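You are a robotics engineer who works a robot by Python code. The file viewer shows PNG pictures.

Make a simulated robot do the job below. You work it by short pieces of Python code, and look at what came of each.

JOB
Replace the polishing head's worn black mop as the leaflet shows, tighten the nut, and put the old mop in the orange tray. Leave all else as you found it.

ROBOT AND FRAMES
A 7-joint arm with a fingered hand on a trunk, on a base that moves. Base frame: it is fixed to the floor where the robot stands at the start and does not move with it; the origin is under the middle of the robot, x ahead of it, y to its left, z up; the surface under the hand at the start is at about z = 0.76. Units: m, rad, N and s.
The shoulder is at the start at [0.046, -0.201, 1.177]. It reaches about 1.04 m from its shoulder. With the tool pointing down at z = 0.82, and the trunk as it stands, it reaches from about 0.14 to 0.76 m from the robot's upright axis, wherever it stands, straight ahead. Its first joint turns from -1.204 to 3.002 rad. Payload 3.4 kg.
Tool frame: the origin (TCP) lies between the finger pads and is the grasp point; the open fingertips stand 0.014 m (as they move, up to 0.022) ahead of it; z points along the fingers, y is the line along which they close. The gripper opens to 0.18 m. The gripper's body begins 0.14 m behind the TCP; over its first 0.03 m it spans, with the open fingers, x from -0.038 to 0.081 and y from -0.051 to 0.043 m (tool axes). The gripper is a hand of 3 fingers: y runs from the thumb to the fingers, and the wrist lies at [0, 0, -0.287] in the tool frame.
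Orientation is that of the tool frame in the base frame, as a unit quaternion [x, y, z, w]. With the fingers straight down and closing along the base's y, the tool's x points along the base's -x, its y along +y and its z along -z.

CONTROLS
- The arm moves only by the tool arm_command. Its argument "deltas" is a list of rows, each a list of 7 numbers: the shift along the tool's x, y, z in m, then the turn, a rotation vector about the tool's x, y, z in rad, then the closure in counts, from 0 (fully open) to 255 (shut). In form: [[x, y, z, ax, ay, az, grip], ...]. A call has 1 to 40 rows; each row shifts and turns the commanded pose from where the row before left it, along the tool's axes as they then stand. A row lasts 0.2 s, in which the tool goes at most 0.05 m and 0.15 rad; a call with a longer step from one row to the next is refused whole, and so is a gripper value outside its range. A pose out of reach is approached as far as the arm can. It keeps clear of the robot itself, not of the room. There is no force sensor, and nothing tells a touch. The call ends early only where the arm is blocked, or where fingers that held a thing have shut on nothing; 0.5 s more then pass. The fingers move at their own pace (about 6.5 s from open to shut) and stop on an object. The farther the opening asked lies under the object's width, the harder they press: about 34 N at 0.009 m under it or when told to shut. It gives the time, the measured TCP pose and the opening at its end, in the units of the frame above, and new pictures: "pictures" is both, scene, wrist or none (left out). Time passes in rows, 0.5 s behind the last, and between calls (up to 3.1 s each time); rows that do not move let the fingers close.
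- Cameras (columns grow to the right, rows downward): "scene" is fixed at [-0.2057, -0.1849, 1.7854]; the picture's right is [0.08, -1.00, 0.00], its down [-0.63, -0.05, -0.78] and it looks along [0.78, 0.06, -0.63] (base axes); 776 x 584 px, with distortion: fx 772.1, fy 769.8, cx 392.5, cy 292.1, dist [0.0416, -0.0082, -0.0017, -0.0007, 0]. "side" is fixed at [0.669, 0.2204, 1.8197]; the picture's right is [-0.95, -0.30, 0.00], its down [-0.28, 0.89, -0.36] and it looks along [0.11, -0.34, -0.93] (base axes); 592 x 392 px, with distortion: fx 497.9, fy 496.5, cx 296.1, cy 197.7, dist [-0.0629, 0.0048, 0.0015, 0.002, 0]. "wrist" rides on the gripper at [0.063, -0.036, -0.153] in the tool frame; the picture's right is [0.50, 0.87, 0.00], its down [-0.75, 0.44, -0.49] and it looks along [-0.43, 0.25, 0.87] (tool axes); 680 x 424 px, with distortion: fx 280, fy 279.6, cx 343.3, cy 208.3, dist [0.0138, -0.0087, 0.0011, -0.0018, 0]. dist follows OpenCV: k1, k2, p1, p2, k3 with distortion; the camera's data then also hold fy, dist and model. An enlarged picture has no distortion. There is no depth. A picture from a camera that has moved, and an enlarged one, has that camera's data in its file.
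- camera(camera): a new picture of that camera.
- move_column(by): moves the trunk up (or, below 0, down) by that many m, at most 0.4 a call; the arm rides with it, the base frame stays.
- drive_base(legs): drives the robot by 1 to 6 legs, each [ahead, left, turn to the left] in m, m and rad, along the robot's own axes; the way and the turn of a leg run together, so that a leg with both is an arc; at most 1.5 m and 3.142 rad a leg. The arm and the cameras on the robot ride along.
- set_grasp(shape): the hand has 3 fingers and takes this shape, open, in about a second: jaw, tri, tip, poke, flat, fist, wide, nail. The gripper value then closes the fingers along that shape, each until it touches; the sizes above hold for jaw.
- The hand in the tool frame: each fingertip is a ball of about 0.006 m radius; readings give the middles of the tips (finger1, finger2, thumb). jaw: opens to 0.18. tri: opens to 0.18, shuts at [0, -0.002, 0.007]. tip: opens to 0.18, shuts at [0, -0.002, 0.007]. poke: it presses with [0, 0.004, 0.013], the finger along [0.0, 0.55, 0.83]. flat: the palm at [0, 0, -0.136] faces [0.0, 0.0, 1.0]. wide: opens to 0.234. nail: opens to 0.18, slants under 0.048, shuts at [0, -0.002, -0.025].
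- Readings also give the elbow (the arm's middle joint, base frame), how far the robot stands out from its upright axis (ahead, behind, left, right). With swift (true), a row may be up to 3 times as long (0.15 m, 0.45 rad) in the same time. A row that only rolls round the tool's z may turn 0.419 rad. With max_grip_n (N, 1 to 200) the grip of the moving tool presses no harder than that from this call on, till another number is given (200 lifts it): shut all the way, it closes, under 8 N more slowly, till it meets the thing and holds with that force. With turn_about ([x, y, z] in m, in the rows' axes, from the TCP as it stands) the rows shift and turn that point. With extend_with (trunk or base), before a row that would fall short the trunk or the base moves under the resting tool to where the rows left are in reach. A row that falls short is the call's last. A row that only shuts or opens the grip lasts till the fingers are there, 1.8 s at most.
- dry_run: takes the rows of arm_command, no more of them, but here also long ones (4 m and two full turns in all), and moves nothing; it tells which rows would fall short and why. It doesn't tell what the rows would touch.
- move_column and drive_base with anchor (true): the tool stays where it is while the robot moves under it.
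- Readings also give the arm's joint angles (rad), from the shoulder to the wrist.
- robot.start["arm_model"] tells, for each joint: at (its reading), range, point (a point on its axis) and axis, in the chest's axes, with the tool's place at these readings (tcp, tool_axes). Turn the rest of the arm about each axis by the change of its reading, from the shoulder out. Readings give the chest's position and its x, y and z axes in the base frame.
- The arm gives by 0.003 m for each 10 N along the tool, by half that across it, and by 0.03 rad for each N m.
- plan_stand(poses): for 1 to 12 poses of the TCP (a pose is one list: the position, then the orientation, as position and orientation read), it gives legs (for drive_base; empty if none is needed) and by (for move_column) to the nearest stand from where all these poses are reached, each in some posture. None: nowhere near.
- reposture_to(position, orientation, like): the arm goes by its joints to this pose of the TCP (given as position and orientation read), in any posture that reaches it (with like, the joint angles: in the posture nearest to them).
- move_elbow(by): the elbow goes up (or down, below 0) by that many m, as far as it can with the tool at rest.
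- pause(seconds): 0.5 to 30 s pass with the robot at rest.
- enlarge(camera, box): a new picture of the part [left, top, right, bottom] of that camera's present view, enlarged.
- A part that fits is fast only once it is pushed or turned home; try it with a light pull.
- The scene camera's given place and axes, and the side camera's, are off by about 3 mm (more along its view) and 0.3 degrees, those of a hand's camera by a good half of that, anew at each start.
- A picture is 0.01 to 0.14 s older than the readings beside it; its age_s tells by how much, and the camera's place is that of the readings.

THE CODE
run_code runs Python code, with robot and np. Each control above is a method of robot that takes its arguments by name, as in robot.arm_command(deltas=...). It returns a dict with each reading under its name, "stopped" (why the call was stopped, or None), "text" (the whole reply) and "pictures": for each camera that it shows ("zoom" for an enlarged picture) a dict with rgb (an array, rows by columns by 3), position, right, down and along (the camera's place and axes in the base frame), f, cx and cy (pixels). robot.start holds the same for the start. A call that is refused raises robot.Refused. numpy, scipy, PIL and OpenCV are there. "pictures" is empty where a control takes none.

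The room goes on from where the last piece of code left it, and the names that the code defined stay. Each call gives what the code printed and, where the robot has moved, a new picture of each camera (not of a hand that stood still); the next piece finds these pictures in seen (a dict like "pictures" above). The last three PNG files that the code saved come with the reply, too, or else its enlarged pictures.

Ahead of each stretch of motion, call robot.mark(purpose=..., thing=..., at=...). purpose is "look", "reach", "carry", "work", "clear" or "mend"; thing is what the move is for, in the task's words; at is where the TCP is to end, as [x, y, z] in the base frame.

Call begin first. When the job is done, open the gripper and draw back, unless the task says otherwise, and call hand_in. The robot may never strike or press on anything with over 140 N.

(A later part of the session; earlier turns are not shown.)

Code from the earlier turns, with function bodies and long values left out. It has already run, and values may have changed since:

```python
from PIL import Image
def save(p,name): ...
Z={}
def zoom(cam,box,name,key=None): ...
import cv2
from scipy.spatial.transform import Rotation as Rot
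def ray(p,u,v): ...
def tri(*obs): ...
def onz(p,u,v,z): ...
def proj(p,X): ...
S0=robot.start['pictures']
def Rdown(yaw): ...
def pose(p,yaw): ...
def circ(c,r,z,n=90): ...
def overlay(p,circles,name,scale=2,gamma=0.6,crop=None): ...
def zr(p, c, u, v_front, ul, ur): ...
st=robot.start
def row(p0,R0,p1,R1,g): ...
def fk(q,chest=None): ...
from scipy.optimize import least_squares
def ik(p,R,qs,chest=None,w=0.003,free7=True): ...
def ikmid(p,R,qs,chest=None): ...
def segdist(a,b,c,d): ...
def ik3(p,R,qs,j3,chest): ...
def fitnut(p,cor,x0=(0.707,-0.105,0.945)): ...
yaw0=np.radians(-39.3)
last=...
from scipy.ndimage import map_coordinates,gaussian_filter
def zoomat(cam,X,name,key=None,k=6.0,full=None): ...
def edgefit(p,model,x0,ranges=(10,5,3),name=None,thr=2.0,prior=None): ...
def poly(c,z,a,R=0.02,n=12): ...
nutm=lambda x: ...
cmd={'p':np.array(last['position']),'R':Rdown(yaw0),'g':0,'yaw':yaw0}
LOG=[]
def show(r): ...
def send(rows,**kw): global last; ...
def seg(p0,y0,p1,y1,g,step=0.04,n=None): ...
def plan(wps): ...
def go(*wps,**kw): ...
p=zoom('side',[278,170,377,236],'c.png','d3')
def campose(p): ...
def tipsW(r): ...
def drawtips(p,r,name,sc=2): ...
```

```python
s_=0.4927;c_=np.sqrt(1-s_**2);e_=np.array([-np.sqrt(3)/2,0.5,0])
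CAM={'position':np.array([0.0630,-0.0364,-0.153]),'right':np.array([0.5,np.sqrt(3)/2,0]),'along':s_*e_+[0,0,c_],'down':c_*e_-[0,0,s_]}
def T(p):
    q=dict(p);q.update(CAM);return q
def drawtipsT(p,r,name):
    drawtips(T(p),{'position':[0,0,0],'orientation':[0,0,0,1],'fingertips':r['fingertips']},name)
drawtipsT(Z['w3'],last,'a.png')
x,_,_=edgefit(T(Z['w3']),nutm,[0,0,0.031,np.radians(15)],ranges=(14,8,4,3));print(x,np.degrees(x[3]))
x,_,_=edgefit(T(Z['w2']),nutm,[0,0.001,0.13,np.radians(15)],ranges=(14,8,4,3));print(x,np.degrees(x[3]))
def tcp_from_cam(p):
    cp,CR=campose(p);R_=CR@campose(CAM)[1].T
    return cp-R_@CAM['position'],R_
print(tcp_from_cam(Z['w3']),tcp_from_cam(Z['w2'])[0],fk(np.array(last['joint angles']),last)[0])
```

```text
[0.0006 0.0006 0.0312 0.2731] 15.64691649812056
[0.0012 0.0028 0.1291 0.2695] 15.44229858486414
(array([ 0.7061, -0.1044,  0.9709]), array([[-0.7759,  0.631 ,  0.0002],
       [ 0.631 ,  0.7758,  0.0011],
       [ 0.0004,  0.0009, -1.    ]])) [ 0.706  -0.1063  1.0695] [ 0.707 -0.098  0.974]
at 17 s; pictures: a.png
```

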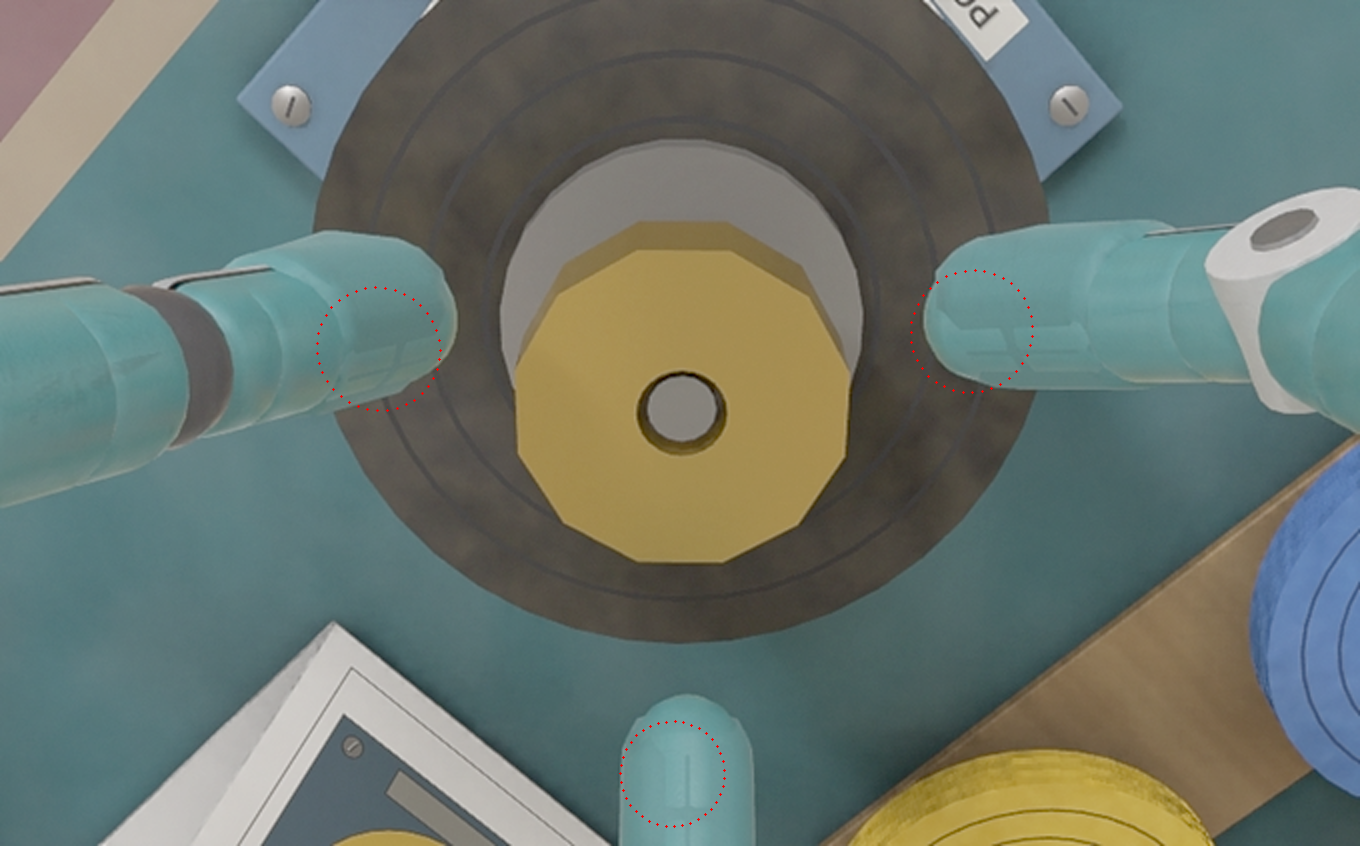

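```python
robot.mark(purpose='reach',thing='nut of the polishing head',at=[0.7075,-0.1044,0.9455])
r=go(dict(d=[0.0007,-0.0009,-0.0265],n=4),dict(g=225),dict(g=225),max_grip_n=30)
def wz(name='a.png',key='w'):
    return zoom('wrist',[258,133,428,239],name,key)
def fitnutT(x0,name='a.png',ranges=(16,8,4,3)):
    p=wz(name);best=None
    for da in (0,0.17,-0.17):
        o=edgefit(T(p),nutm,np.array(x0)+[0,0,0,da],ranges=ranges)
        if best is None or o[1]<best[1]:best=o
    o=edgefit(T(p),nutm,best[0],ranges=(3,),name=name)
    print('nut in tool mm',np.round(o[0][:3]*1e3,2),'ang',round(np.degrees(o[0][3])%30,2),'res',round(o[1],2),o[2]);return o[0]
xn=fitnutT([0.0016,0.0006,0.004,0.273])
p=zoom('scene',[323,290,453,388],'b.png','s4')
```

```text
t 19.5 stopped None pos [0.7074, -0.1041, 0.9442] err mm [-0.1  0.3 -1.3] yaw -39.2 zax [0.0032 0.0031] 
  open 0.0371 tips [[0.0194, 0.0118, 0.0062], [-0.0198, 0.0123, 0.0065], [0.0, -0.0209, 0.0052]] 
  q [1.728, 0.904, -2.077, 1.824, -1.578, 1.175, 2.662] elbow [0.4179, -0.2579, 1.3711]
nut in tool mm [2.17 1.7  3.58] ang 15.43 res 0.08 82
at 20 s; pictures: scene, wrist, side, a.png, b.png
```

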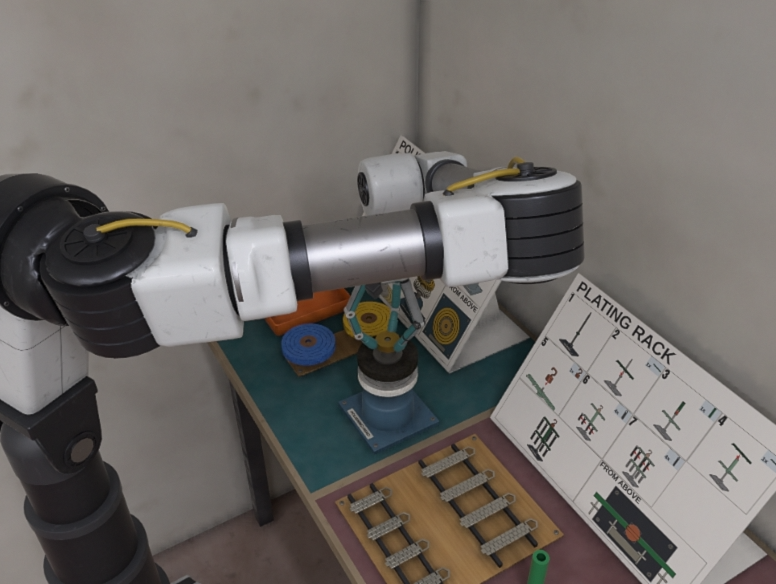

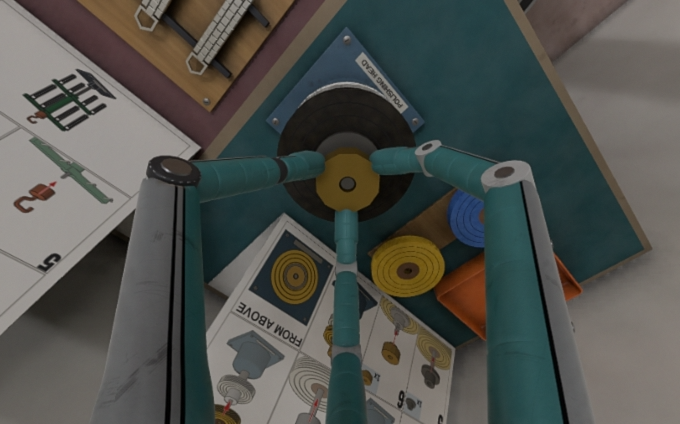

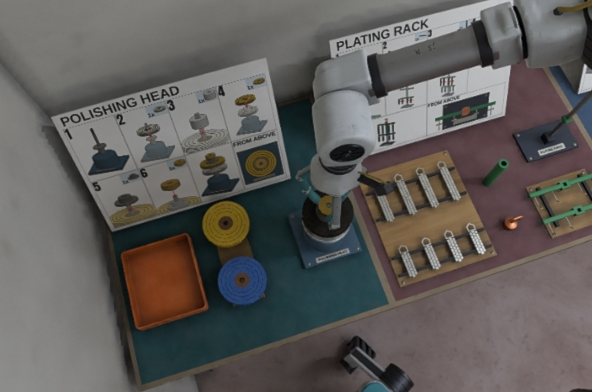

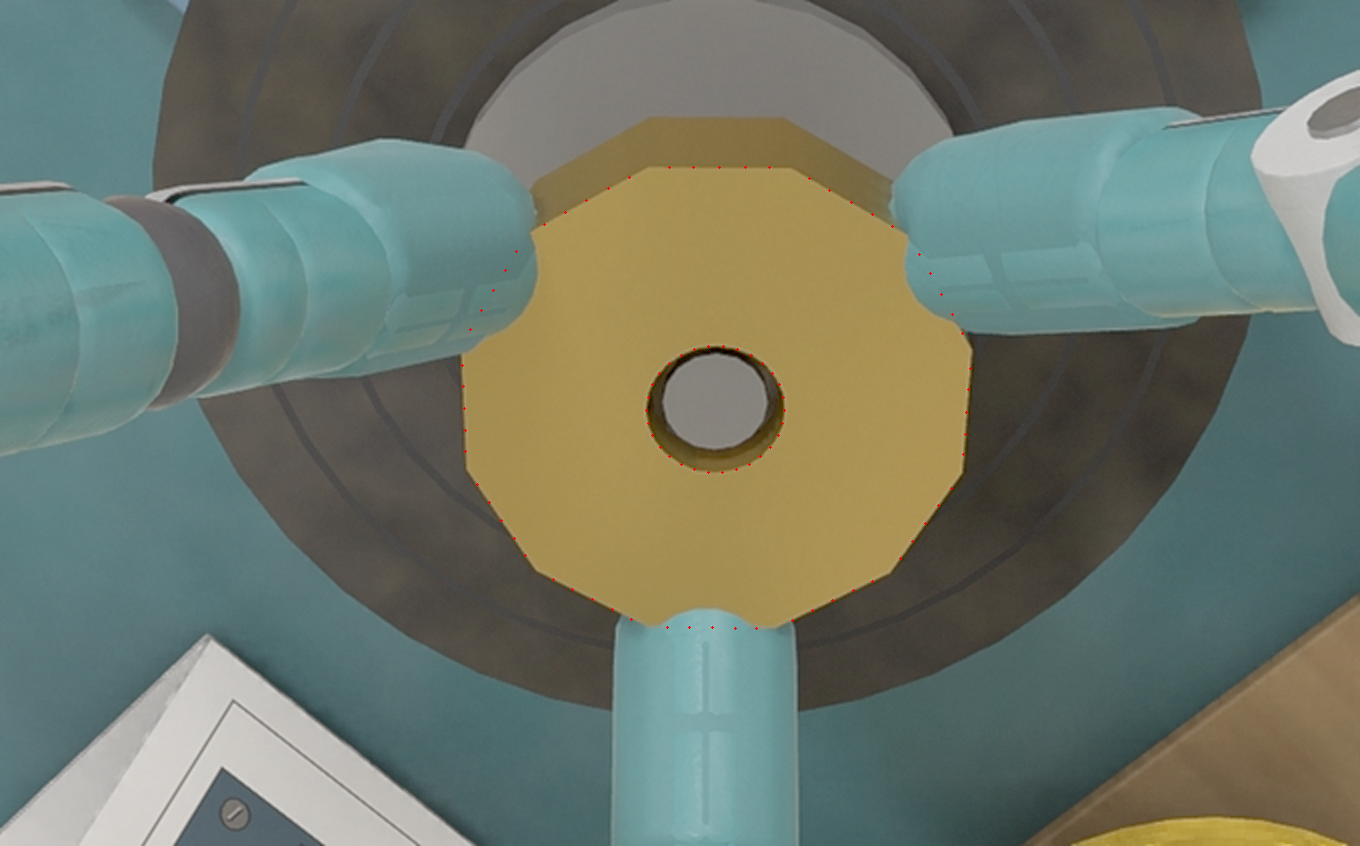

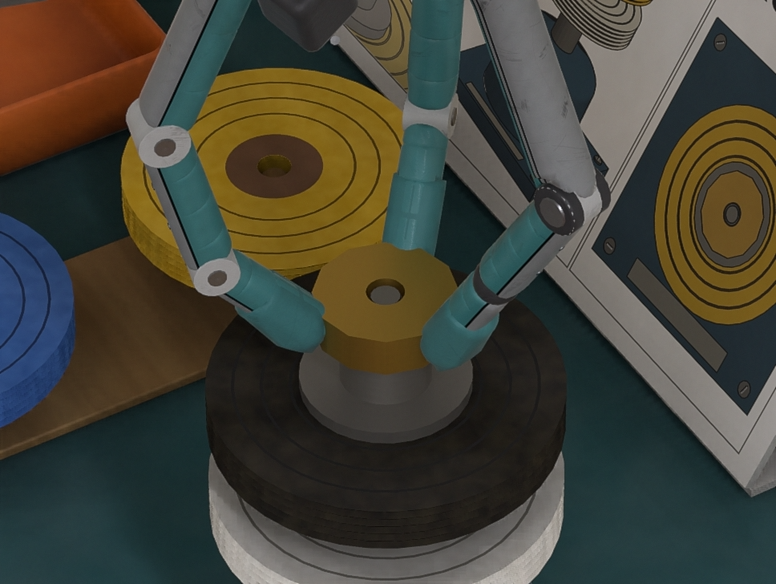

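```python
def roll(ang,dz,g,n=None,dxy=(0,0)):
    """turn about the vertical by ang (ccw from above), rising dz"""
    n=n or int(np.ceil(abs(ang)/0.145))
    return dict(d=[dxy[0],dxy[1],dz],yaw=cmd['yaw']+ang,g=g,n=n)
def t2w(v): return Rdown(cmd['yaw']).apply(v)
robot.mark(purpose='work',thing='nut: unscrew',at=list(map(float,cmd['p'])))
r=go(roll(np.radians(8),0,225,dxy=t2w([-0.0003,0.0014,0])[:2]),dict(yaw=yaw0+np.radians(90),d=[0,0,0.0003]))
xn=fitnutT(xn)
p=zoom('scene',[323,290,453,388],'b.png','s5')
```

```text
t 22.3 stopped None pos [0.7091, -0.1044, 0.9451] err mm [ 0.5 -0.9 -0.7] yaw 50.7 zax [-0.0009  0.0018] 
  open 0.0371 tips [[0.0196, 0.0109, 0.007], [-0.0187, 0.0107, 0.0072], [0.0001, -0.022, 0.0055]] 
  q [1.737, 0.895, -2.079, 1.82, -1.567, 1.18, 1.094] elbow [0.4247, -0.2578, 1.3719]
nut in tool mm [2.6  0.68 3.72] ang 14.71 res 0.17 79
at 22 s; pictures: scene, wrist, side, a.png, b.png
```

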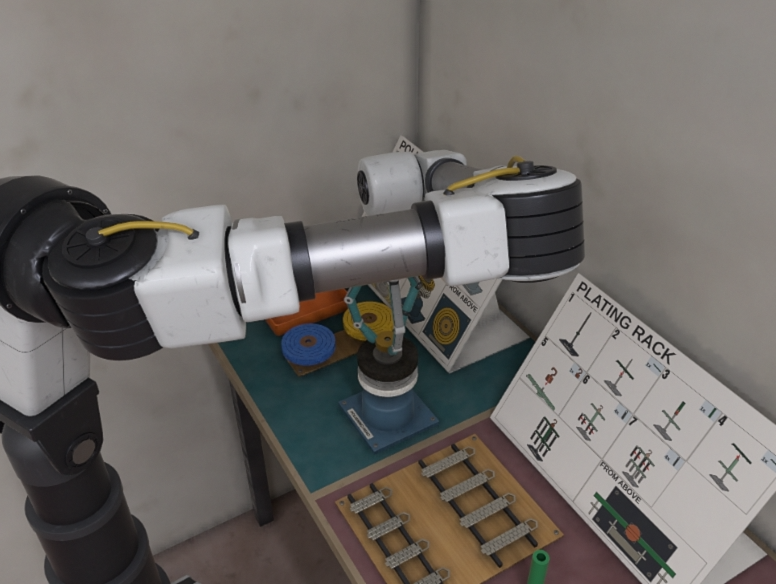

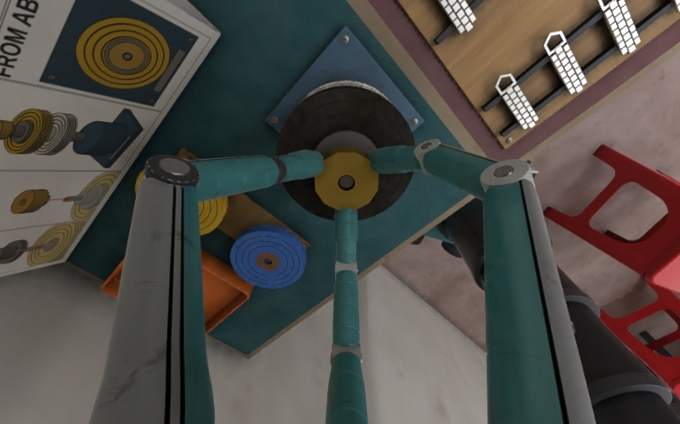

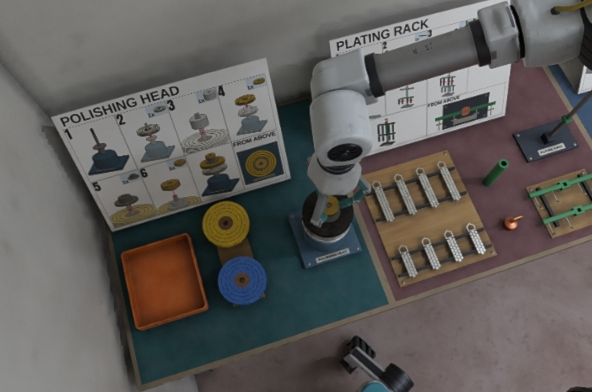

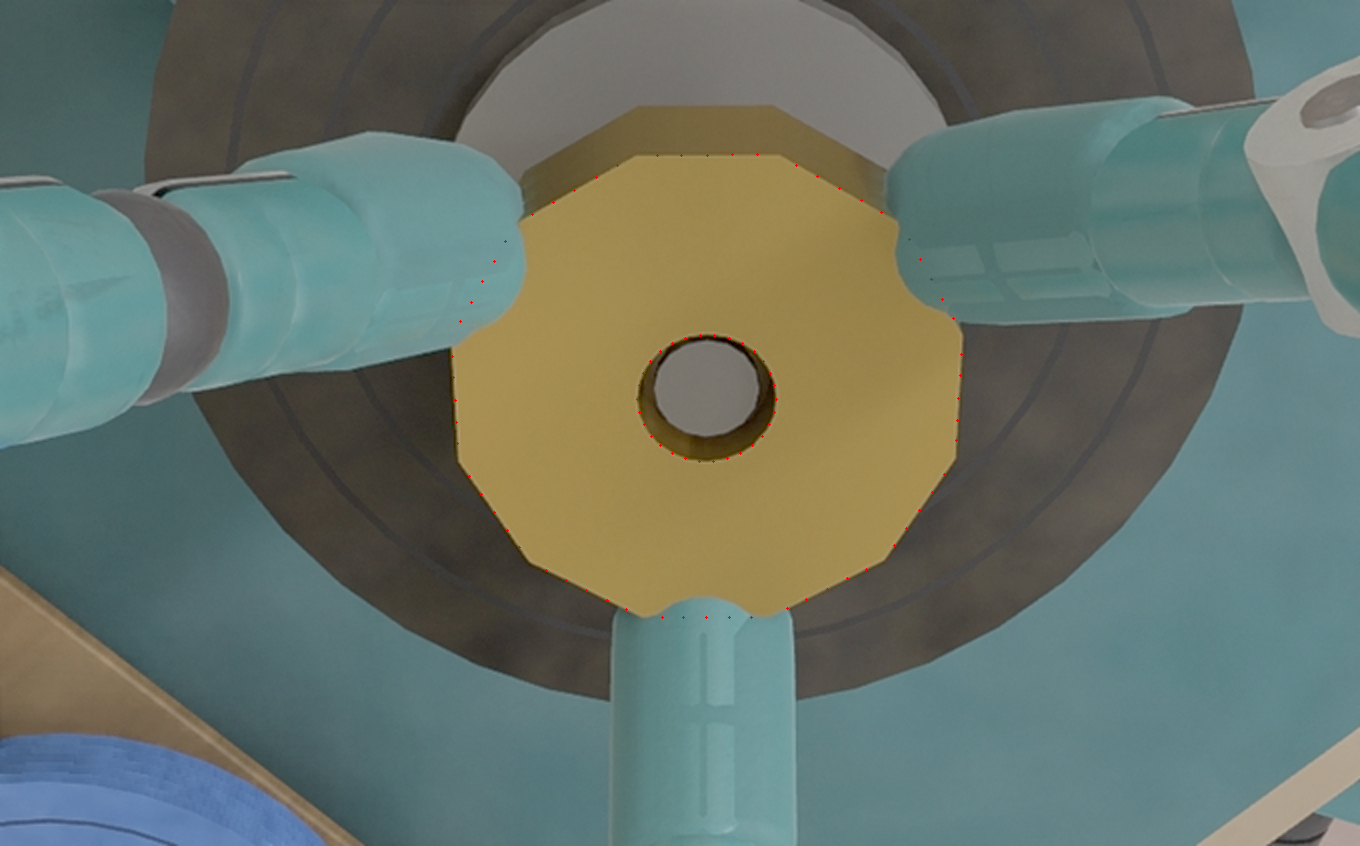

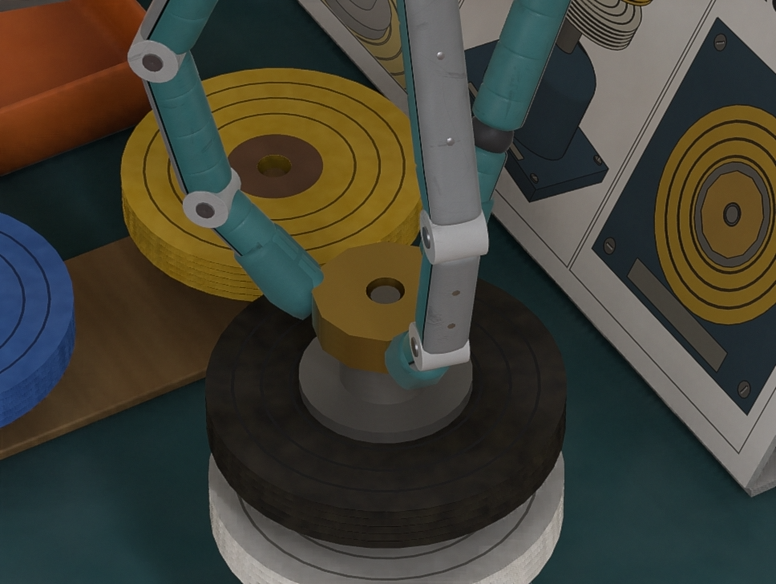

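```python
xs0=edgefit(Z['s3'],nutm,[0.7072,-0.1061,0.9484,0.0951])[0];print(xs0)
def nutrise(p,guess=0.0):
    best=None
    for a in (0.0,0.13,0.26,0.39):
        for dg in (-0.001,0,0.001):
            m=lambda x:nutm([xs0[0],xs0[1]+x[2],xs0[2]+x[0],x[1]])
            o=edgefit(p,m,[guess+dg,a,0],ranges=(4,3,2),thr=1.5)
            if best is None or o[1]/o[2]<best[1]/best[2]:best=o
    print('rise mm %.2f ang %.1f dy %.2f res %.2f n %d'%(best[0][0]*1e3,np.degrees(best[0][1])%30,best[0][2]*1e3,best[1],best[2]));return best[0]
for k in ['s3','s4','s5']: nutrise(Z[k])
```

```text
[ 0.7075 -0.106   0.9481  0.0869]
rise mm -0.00 ang 4.9 dy -0.01 res 0.02 n 84
rise mm -0.02 ang 5.5 dy -0.01 res 0.01 n 78
rise mm 0.37 ang 6.1 dy -0.01 res 0.02 n 70
at 22 s; pictures: none, as the robot has not moved
```

```python
YA=np.radians(-51.3);YB=YA+np.radians(330)
def spin(y1,dz,g,maxstep=0.41):
    ang=y1-cmd['yaw'];n=int(np.ceil(abs(ang)/maxstep))
    rows=[[0.,0.,float(-dz/n),0.,0.,float(-ang/n),float(g)] for _ in range(n)]
    cmd.update(p=cmd['p']+[0,0,dz],yaw=y1,g=g);return rows
def grip(g,n=1):
    cmd['g']=g;return [[0.,0.,0.,0.,0.,0.,float(g)] for _ in range(n)]
rows=spin(YB,0.00095,225)
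try:
    r=send(rows);SW={}
except robot.Refused as ex:
    print(ex);SW={'swift':True};r=send(rows,**SW)
show(r)
def sc(name='b.png'): return zoom('scene',[323,290,453,388],name,'s')
xn=fitnutT(xn,'c.png');rs=nutrise(sc(),0.0013)
if not r['stopped']:
    r=send(grip(182)+spin(YA,-0.001,182),**SW);show(r)
    xn=fitnutT(xn-[0,0,0.001,0]);rs=nutrise(sc(),0.0013)
```

```text
t 24.8 stopped None pos [0.7089, -0.1041, 0.9455] err mm [ 0.3 -0.6 -1.2] yaw -81.2 zax [ 0.003  -0.0026] 
  open 0.0371 tips [[0.0191, 0.0106, 0.0077], [-0.0201, 0.0108, 0.0068], [0.0001, -0.022, 0.0055]] 
  q [1.737, 0.899, -2.08, 1.829, -1.578, 1.175, -2.88] elbow [0.422, -0.2591, 1.3725]
nut in tool mm [2.14 0.63 3.98] ang 16.23 res 0.22 79
rise mm 1.32 ang 21.8 dy 0.05 res 0.13 n 55
t 30.3 stopped None pos [0.7088, -0.1024, 0.9453] err mm [ 0.2  1.1 -0.4] yaw -51.4 zax [0.0009 0.0018] 
  open 0.0523 tips [[0.0278, 0.0156, 0.0072], [-0.0273, 0.0157, 0.0067], [0.0002, -0.0318, 0.0066]] 
  q [1.707, 0.902, -2.054, 1.819, -1.588, 1.183, 2.876] elbow [0.4232, -0.2579, 1.3728]
nut in tool mm [ 1.82 -0.07  2.89] ang 15.5 res 0.0 90
rise mm 1.31 ang 22.8 dy 0.01 res 0.04 n 89
at 30 s; pictures: scene, wrist, side, c.png, a.png, b.png
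```

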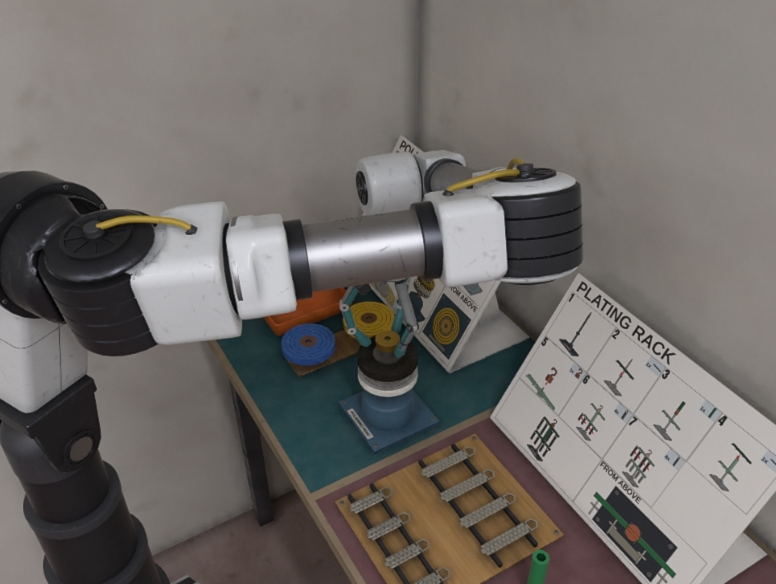

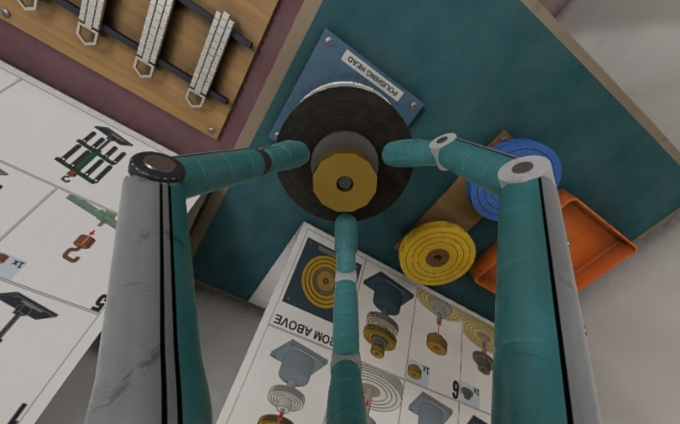

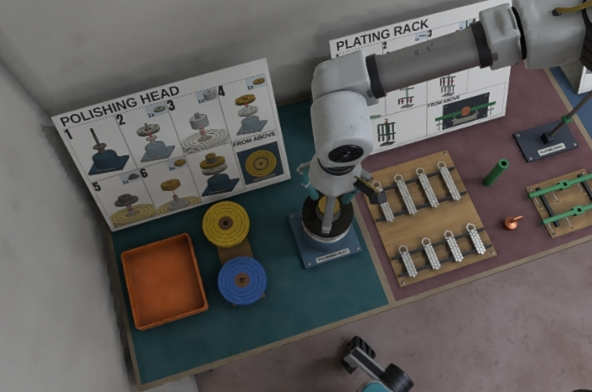

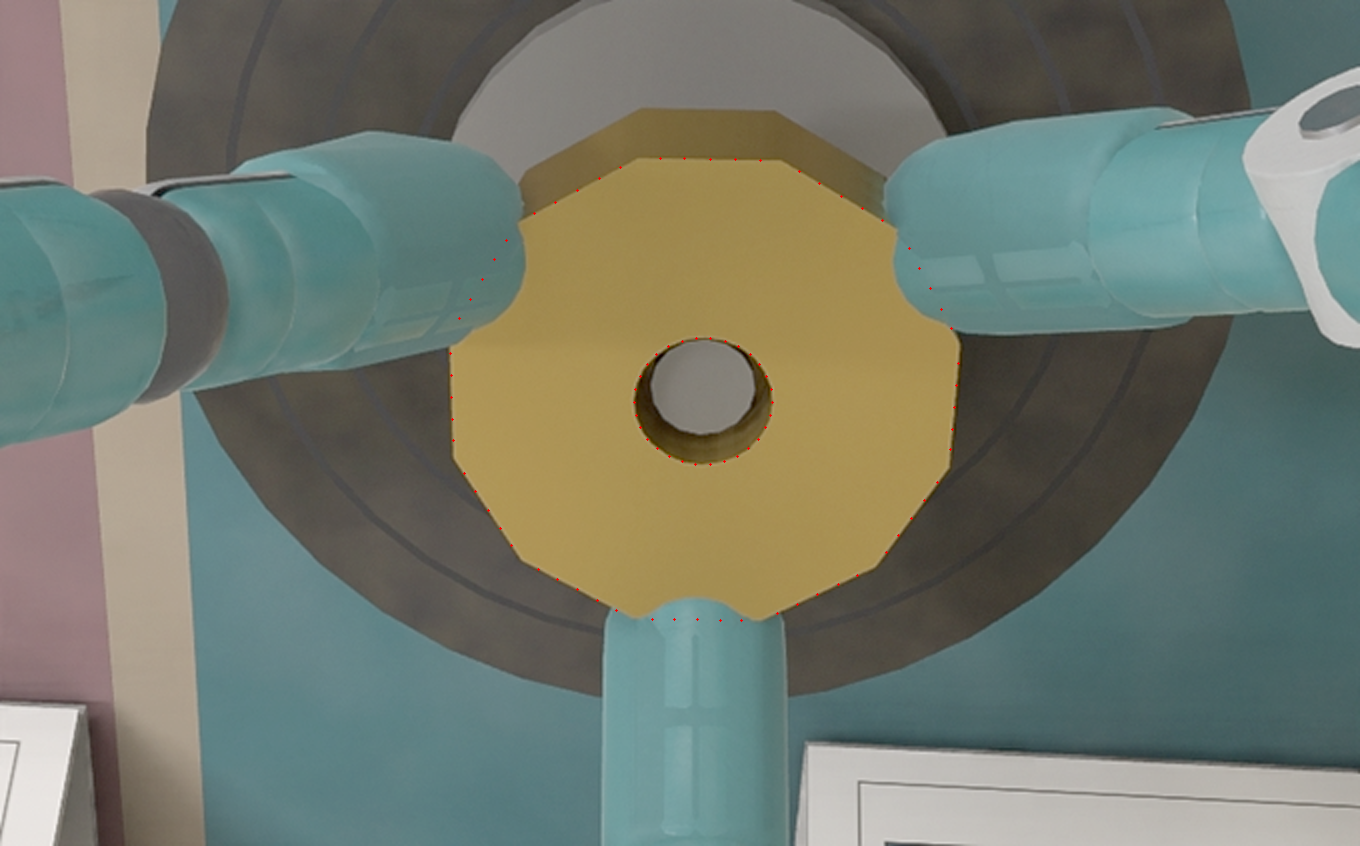

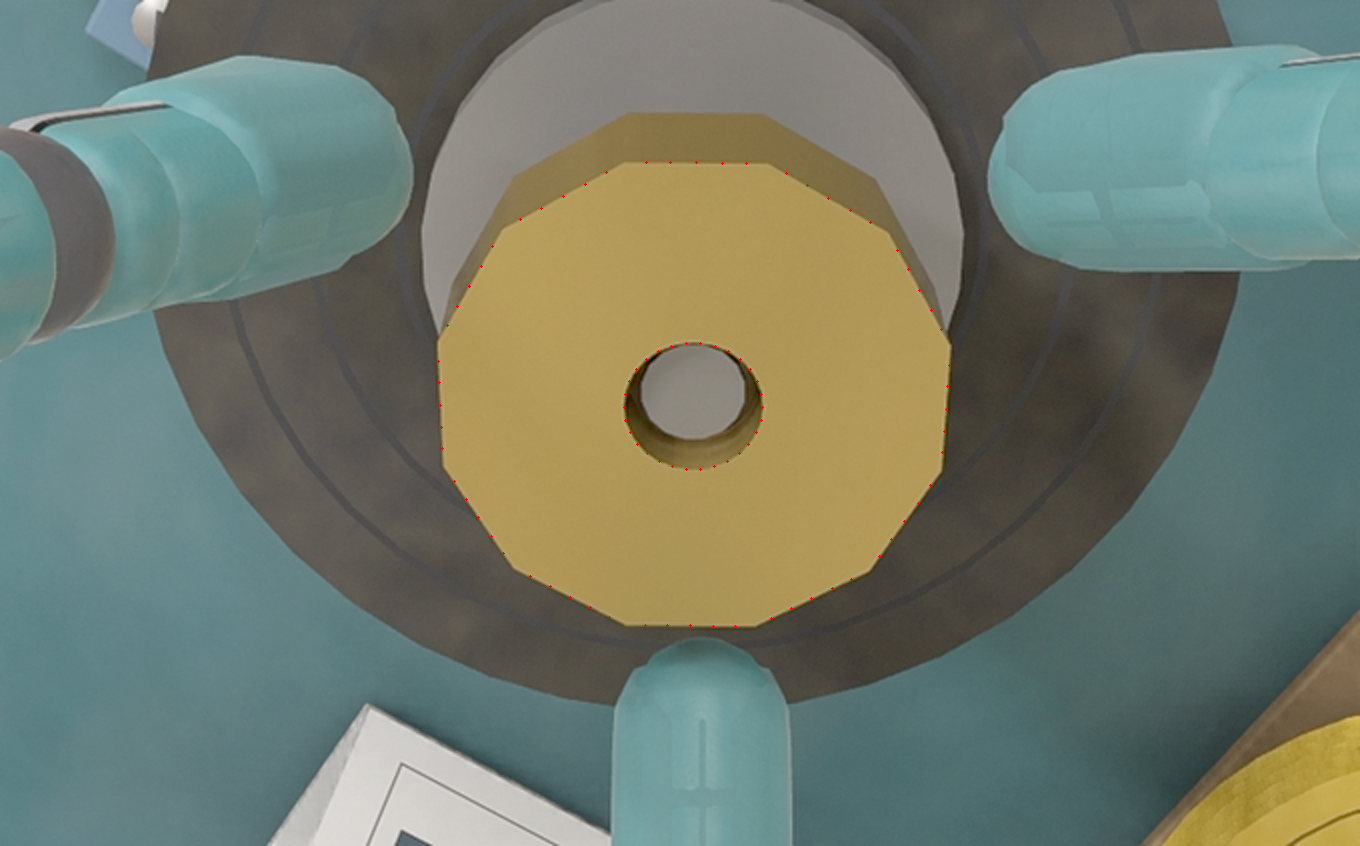

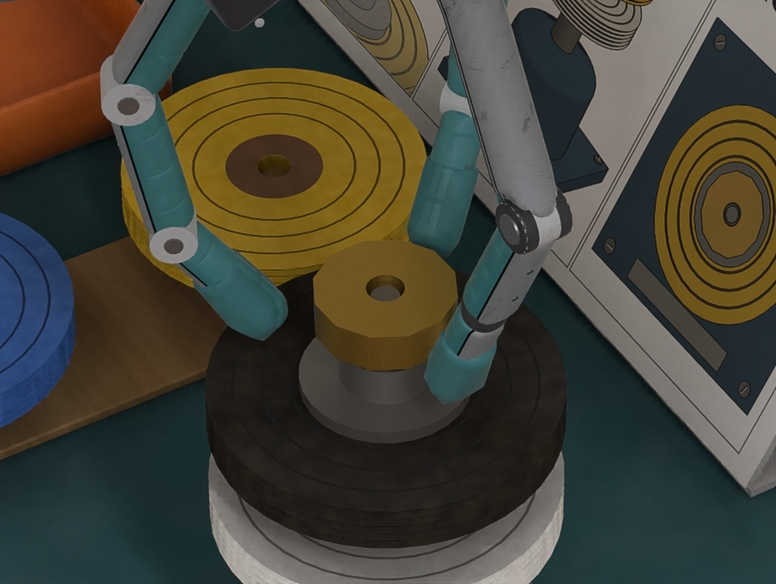

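```python
C0=np.array([0.0023,0.00065])
rise=0.00131
def shift_rows(rows,dtool):
    # small centring shift, made in the first row
    rows[0][0]+=float(dtool[0]);rows[0][1]+=float(dtool[1]);rows[0][2]+=float(dtool[2]);return rows
def unscrew_stroke(bias=0.0008):
    global rise,xn
    r=send(grip(225)+spin(YB,0.001375+bias,225));show(r)
    if r['stopped']: return False
    xn=fitnutT(xn,'a.png');rs=nutrise(sc(),rise+0.001375);d=rs[0]-rise;rise=rs[0]
    return abs(d-0.001375)<0.0002
def back(dz=-0.0008):
    r=send(grip(186)+spin(YA,dz,186));return not r['stopped']
d=np.array([-0.0003,-0.0004,0.001]);cmd['p']=cmd['p']+t2w(d)
r=send([[*map(float,d),0,0,0,195.]]+grip(225)+spin(YB,0.001375+0.0008,225));show(r)
xn=fitnutT(xn,'a.png');rs=nutrise(sc(),rise+0.001375);ok=abs(rs[0]-rise-0.001375)<0.0002;rise=rs[0]
for i in range(3):
    if not ok or not back():break
    ok=unscrew_stroke()
print(ok,rise,cmd['p'])
```

```text
t 34.6 stopped None pos [0.709, -0.1028, 0.9453] err mm [ 0.5  1.2 -1.6] yaw -81.2 zax [0.0013 0.0015] 
  open 0.0376 tips [[0.0194, 0.0109, 0.0063], [-0.02, 0.0109, 0.0074], [-0.0002, -0.022, 0.0052]] 
  q [1.724, 0.902, -2.073, 1.822, -1.58, 1.175, -2.885] elbow [0.4205, -0.2595, 1.3723]
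nut in tool mm [2.26 0.2  1.47] ang 16.26 res 0.01 86
rise mm 2.68 ang 22.3 dy 0.01 res 0.03 n 71
t 43.5 stopped None pos [0.7066, -0.1041, 0.9436] err mm [-1.9 -0.1 -4.7] yaw -81.4 zax [-0.003   0.0026] 
  open 0.0381 tips [[0.0189, 0.0111, 0.0061], [-0.0202, 0.0125, 0.0061], [0.0004, -0.0215, 0.0054]] 
  q [1.721, 0.895, -2.079, 1.817, -1.58, 1.171, -2.882] elbow [0.4214, -0.2549, 1.3762]
nut in tool mm [ 1.83  0.18 -0.31] ang 16.7 res 0.02 90
rise mm 4.03 ang 21.4 dy 0.02 res 0.17 n 66
t 52.4 stopped None pos [0.708, -0.1027, 0.9455] err mm [-0.5  1.3 -4.2] yaw -81.1 zax [0.0039 0.0046] 
  open 0.0361 tips [[0.0189, 0.0109, 0.0056], [-0.0205, 0.0121, 0.0073], [0.0001, -0.0235, 0.0069]] 
  q [1.719, 0.906, -2.063, 1.82, -1.578, 1.18, -2.89] elbow [0.418, -0.2616, 1.3694]
nut in tool mm [ 2.11  0.12 -1.53] ang 16.3 res 0.04 90
rise mm 5.41 ang 22.1 dy 0.02 res 0.17 n 59
t 61.3 stopped None pos [0.7067, -0.1042, 0.9449] err mm [-1.8 -0.2 -6.2] yaw -81.4 zax [-0.0015  0.0013] 
  open 0.0371 tips [[0.0191, 0.0104, 0.0054], [-0.0204, 0.0112, 0.0064], [0.0001, -0.0217, 0.0051]] 
  q [1.724, 0.899, -2.075, 1.817, -1.574, 1.178, -2.887] elbow [0.4177, -0.2577, 1.373]
nut in tool mm [ 1.8   1.48 -3.48] ang 15.46 res 0.28 90
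rise mm 9.64 ang 27.2 dy -0.39 res 0.44 n 65
False 0.009636926661924958 [ 0.7085 -0.104   0.9511]
at 61 s; pictures: scene, wrist, side, a.png, b.png
```

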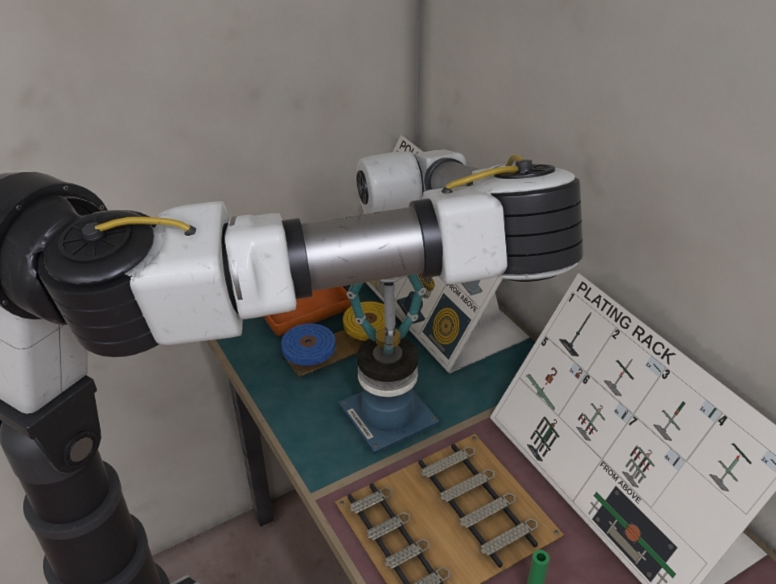

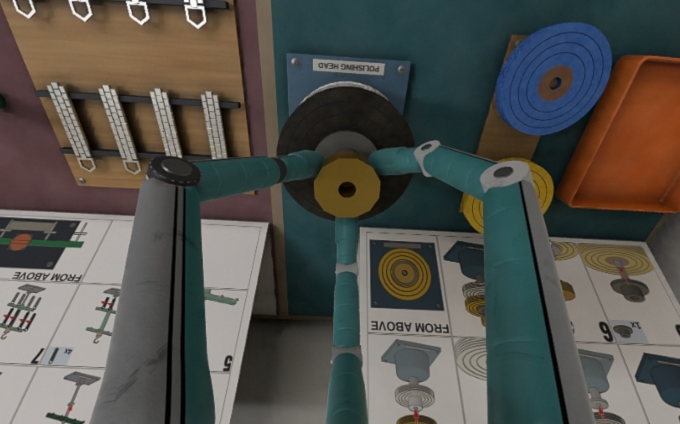

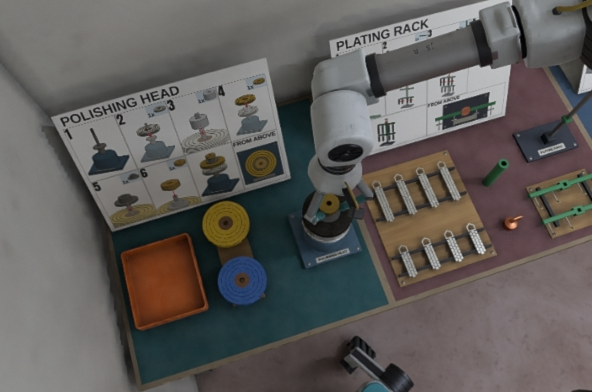

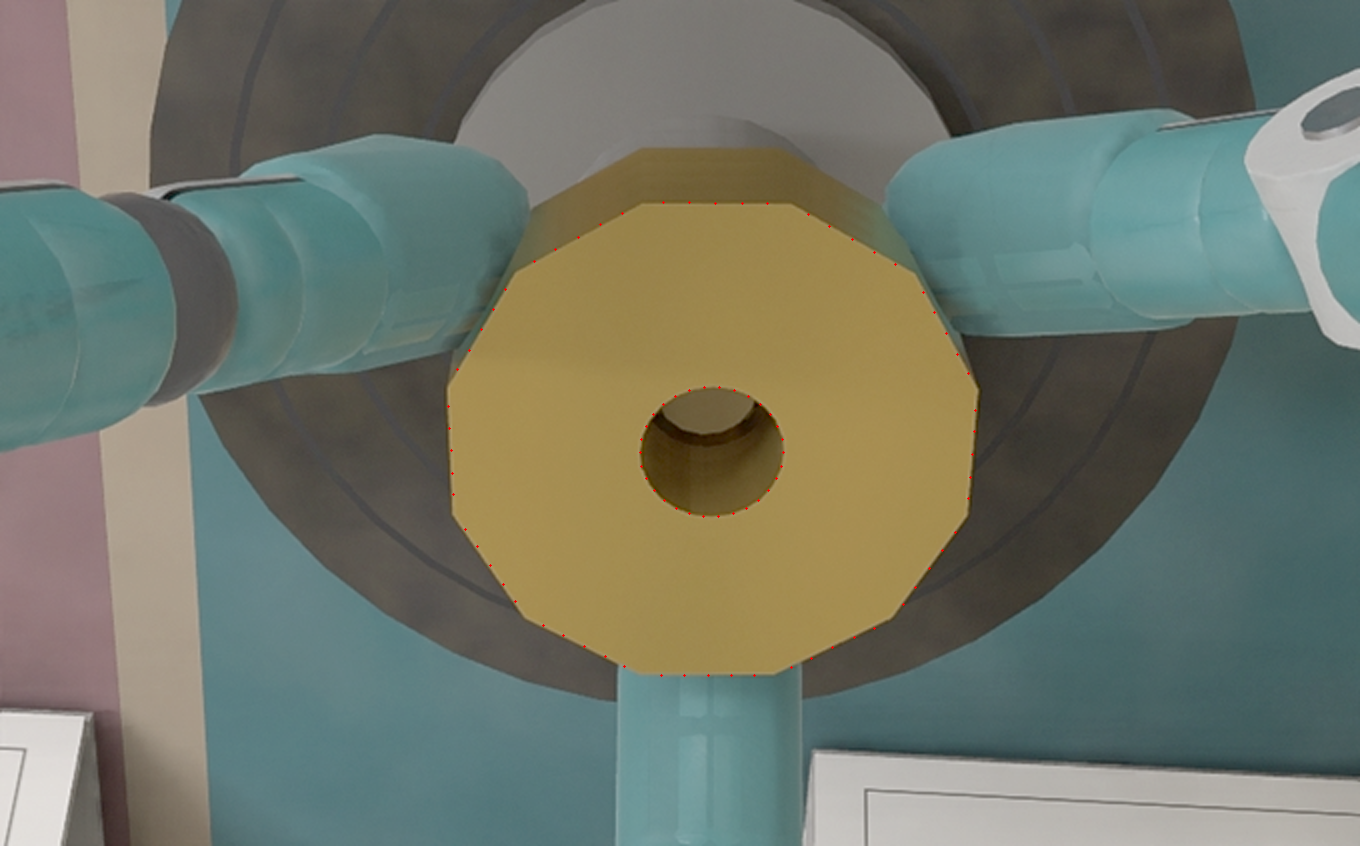

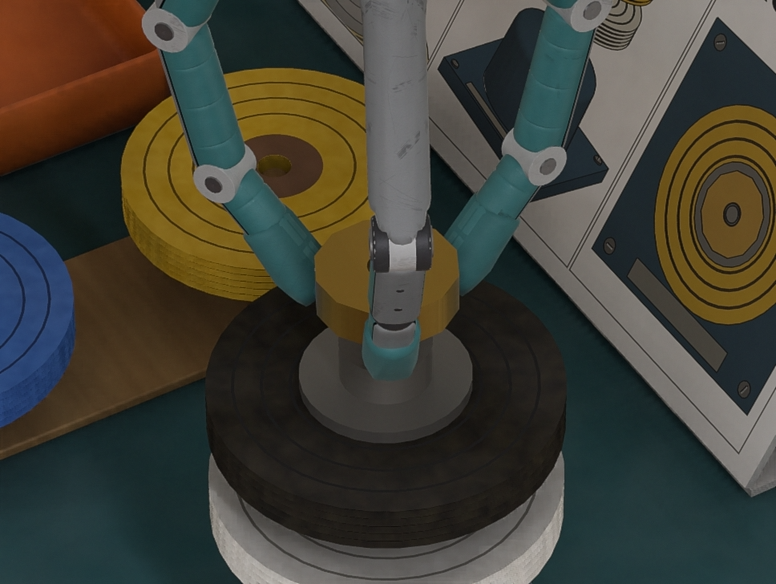

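```python
def tilted(C,c,rx,ry): return Rot.from_rotvec([rx,ry,0]).apply(C-c)+c
nutm6=lambda x:[tilted(C,x[:3],x[4],x[5]) for C in nutm(x)]
o=edgefit(T(Z['w']),nutm6,[*xn,0,0],ranges=(4,3,2));print(o)
print('ref',edgefit(T(Z['w3']),nutm6,[0.0006,0.0006,0.0312,0.2731,0,0],ranges=(4,3,2)))
p=zoom('side',[278,170,377,236],'c.png','d')
print(edgefit(p,nutm,[0.7077,-0.1051,0.9444+0.0075,np.radians(23)],ranges=(5,3,2),name='c.png'))
print(edgefit(Z['sideH'],nutm,[0.7077,-0.1051,0.9444,0.0978],ranges=(3,2)))
m=lambda x:nutm6(np.array([xs0[0],xs0[1]+x[2],xs0[2]+x[0],x[1],x[3],x[4]]))
print(edgefit(Z['s'],m,[0.008,np.radians(23),-0.0004,0,0],ranges=(5,3,2),thr=1.0,name='b.png'))
for l in LOG[-9:]: print(l['position'],l['opening'])
```

```text
(array([ 0.002 ,  0.0014, -0.004 ,  0.2748,  0.0236, -0.    ]), 0.03327543064806373, 90)
ref (array([ 0.0007,  0.0005,  0.0311,  0.2729, -0.001 ,  0.0034]), 0.05342442592196433, 89)
(array([ 0.7086, -0.1059,  0.952 ,  0.4027]), 0.21204612822833344, 77)
(array([ 0.7077, -0.1051,  0.9444,  0.0998]), 0.011289473970687407, 90)
(array([ 0.0095,  0.3969, -0.0004, -0.0053,  0.0277]), 0.19321789527428287, 67)
[0.7089, -0.1041, 0.9455] 0.0371
[0.7088, -0.1024, 0.9453] 0.0523
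[0.709, -0.1028, 0.9453] 0.0376
[0.7065, -0.1036, 0.9431] 0.0491
[0.7066, -0.1041, 0.9436] 0.0381
[0.7063, -0.1039, 0.9433] 0.0494
[0.708, -0.1027, 0.9455] 0.0361
[0.7081, -0.1027, 0.9434] 0.0478
[0.7067, -0.1042, 0.9449] 0.0371
at 61 s; pictures: c.png, b.png
```

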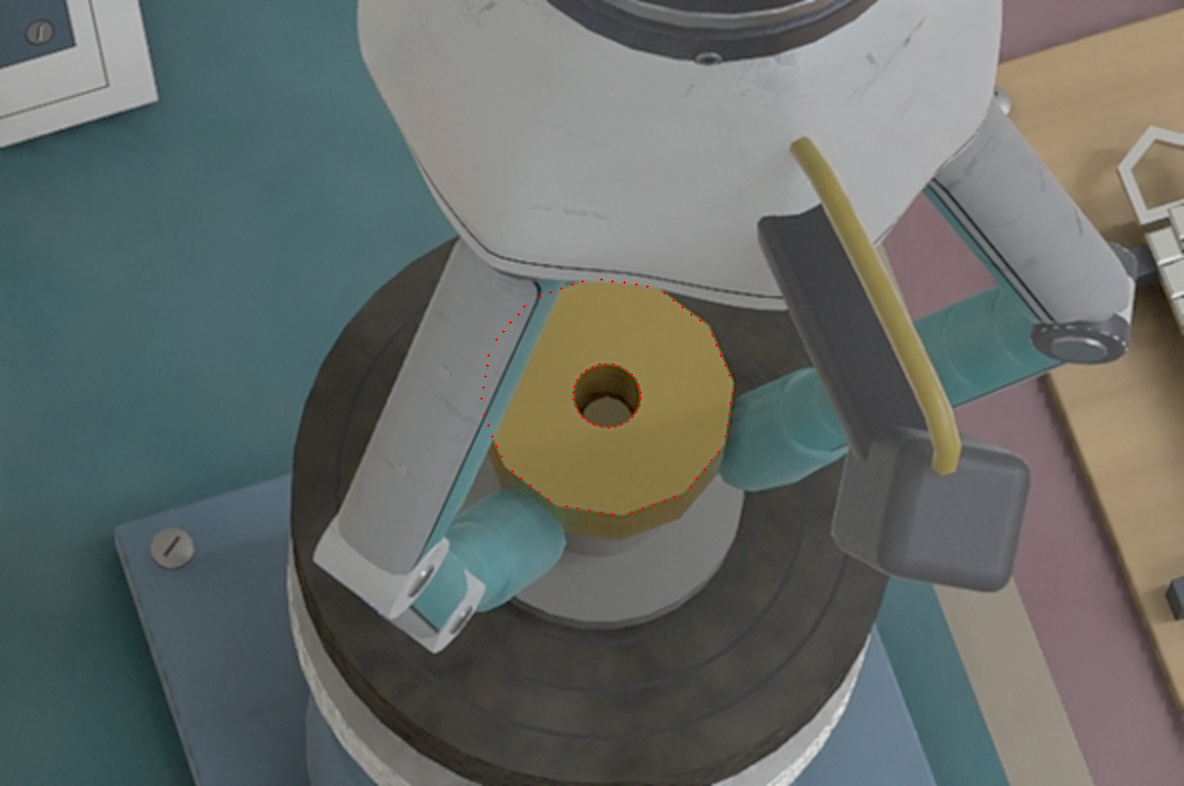

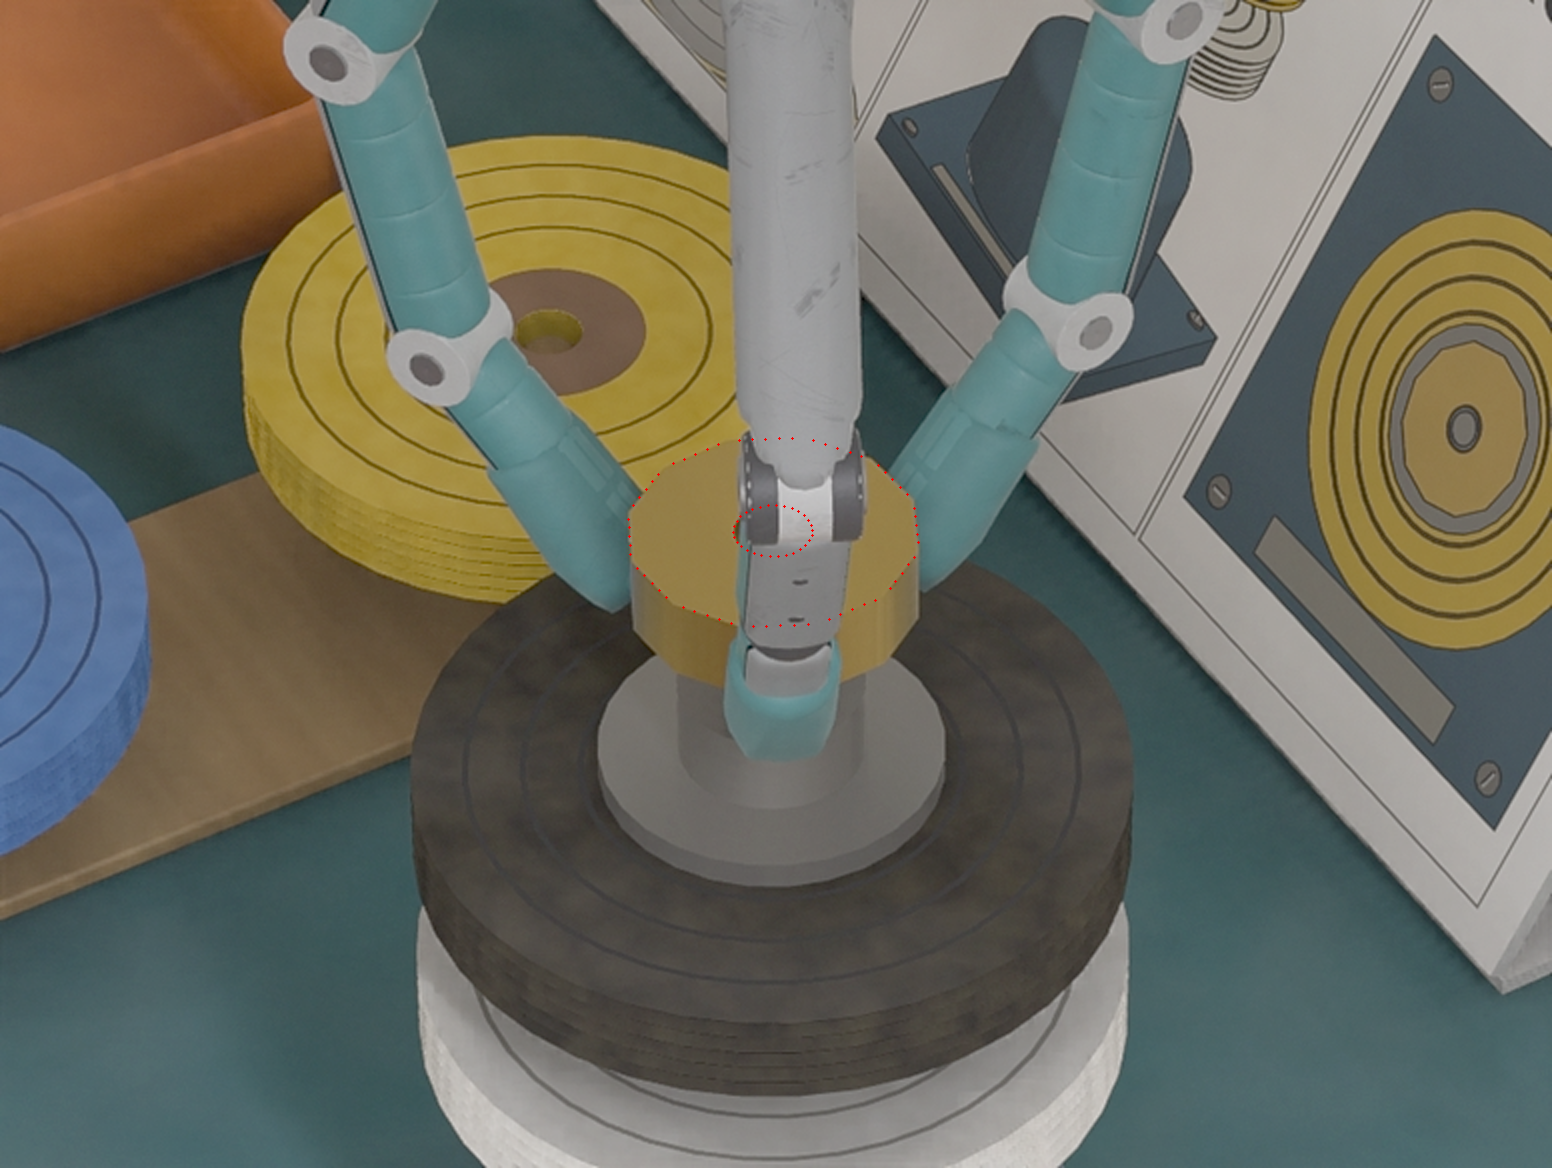

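```python
robot.mark(purpose='carry',thing='nut',at=[0.7075,-0.1035,0.972])
r=send([[0,0,-0.002,0,0,0,225]]*2);show(r)
x1=fitnutT(xn,'a.png')
if abs(x1[2]-xn[2])<0.0007:
    p=zoom('side',[278,170,377,236],'c.png','d');
    m=lambda x:nutm6(np.array([xs0[0],xs0[1]+x[2],xs0[2]+x[0],x[1],x[3],x[4]]))
    o=edgefit(sc(),m,[0.0135,np.radians(23),-0.0004,0,0.02],ranges=(6,3,2),thr=1.0);print(o)
    if o[0][0]>0.012 and o[1]<0.4:
        r=send([[0,0,-0.004,0,0,0,225]]*2+[[0,0,-0.0075,0,0,0,225]]*2);show(r)
        x1=fitnutT(xn,'a.png');sc();p=zoom('side',[278,170,377,236],'c.png','d')
```

```text
t 62.3 stopped None pos [0.7073, -0.104, 0.9492] err mm [-1.2 -0.  -1.9] yaw -81.4 zax [-0.0017  0.0041] 
  open 0.0369 tips [[0.0191, 0.0104, 0.0054], [-0.0204, 0.0112, 0.0064], [0.0001, -0.0217, 0.0051]] 
  q [1.731, 0.899, -2.073, 1.82, -1.571, 1.182, -2.885] elbow [0.4199, -0.2585, 1.3758]
nut in tool mm [ 1.68  1.38 -3.44] ang 15.76 res 0.27 90
(array([ 0.0132,  0.3684, -0.0003,  0.0018,  0.0154]), 0.2861832863638404, 66)
t 63.4 stopped None pos [0.7092, -0.1026, 0.9715] err mm [ 0.7  1.4 20.4] yaw -81.4 zax [0.0013 0.0015] 
  open 0.0369 tips [[0.0191, 0.0104, 0.0054], [-0.0204, 0.0112, 0.0064], [0.0001, -0.0217, 0.0051]] 
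  q [1.765, 0.913, -2.053, 1.838, -1.546, 1.223, -2.889] elbow [0.4156, -0.2625, 1.3834]
nut in tool mm [ 1.56  1.4  -3.46] ang 16.34 res 0.28 90
at 63 s; pictures: scene, wrist, side, a.png, b.png, c.png
```

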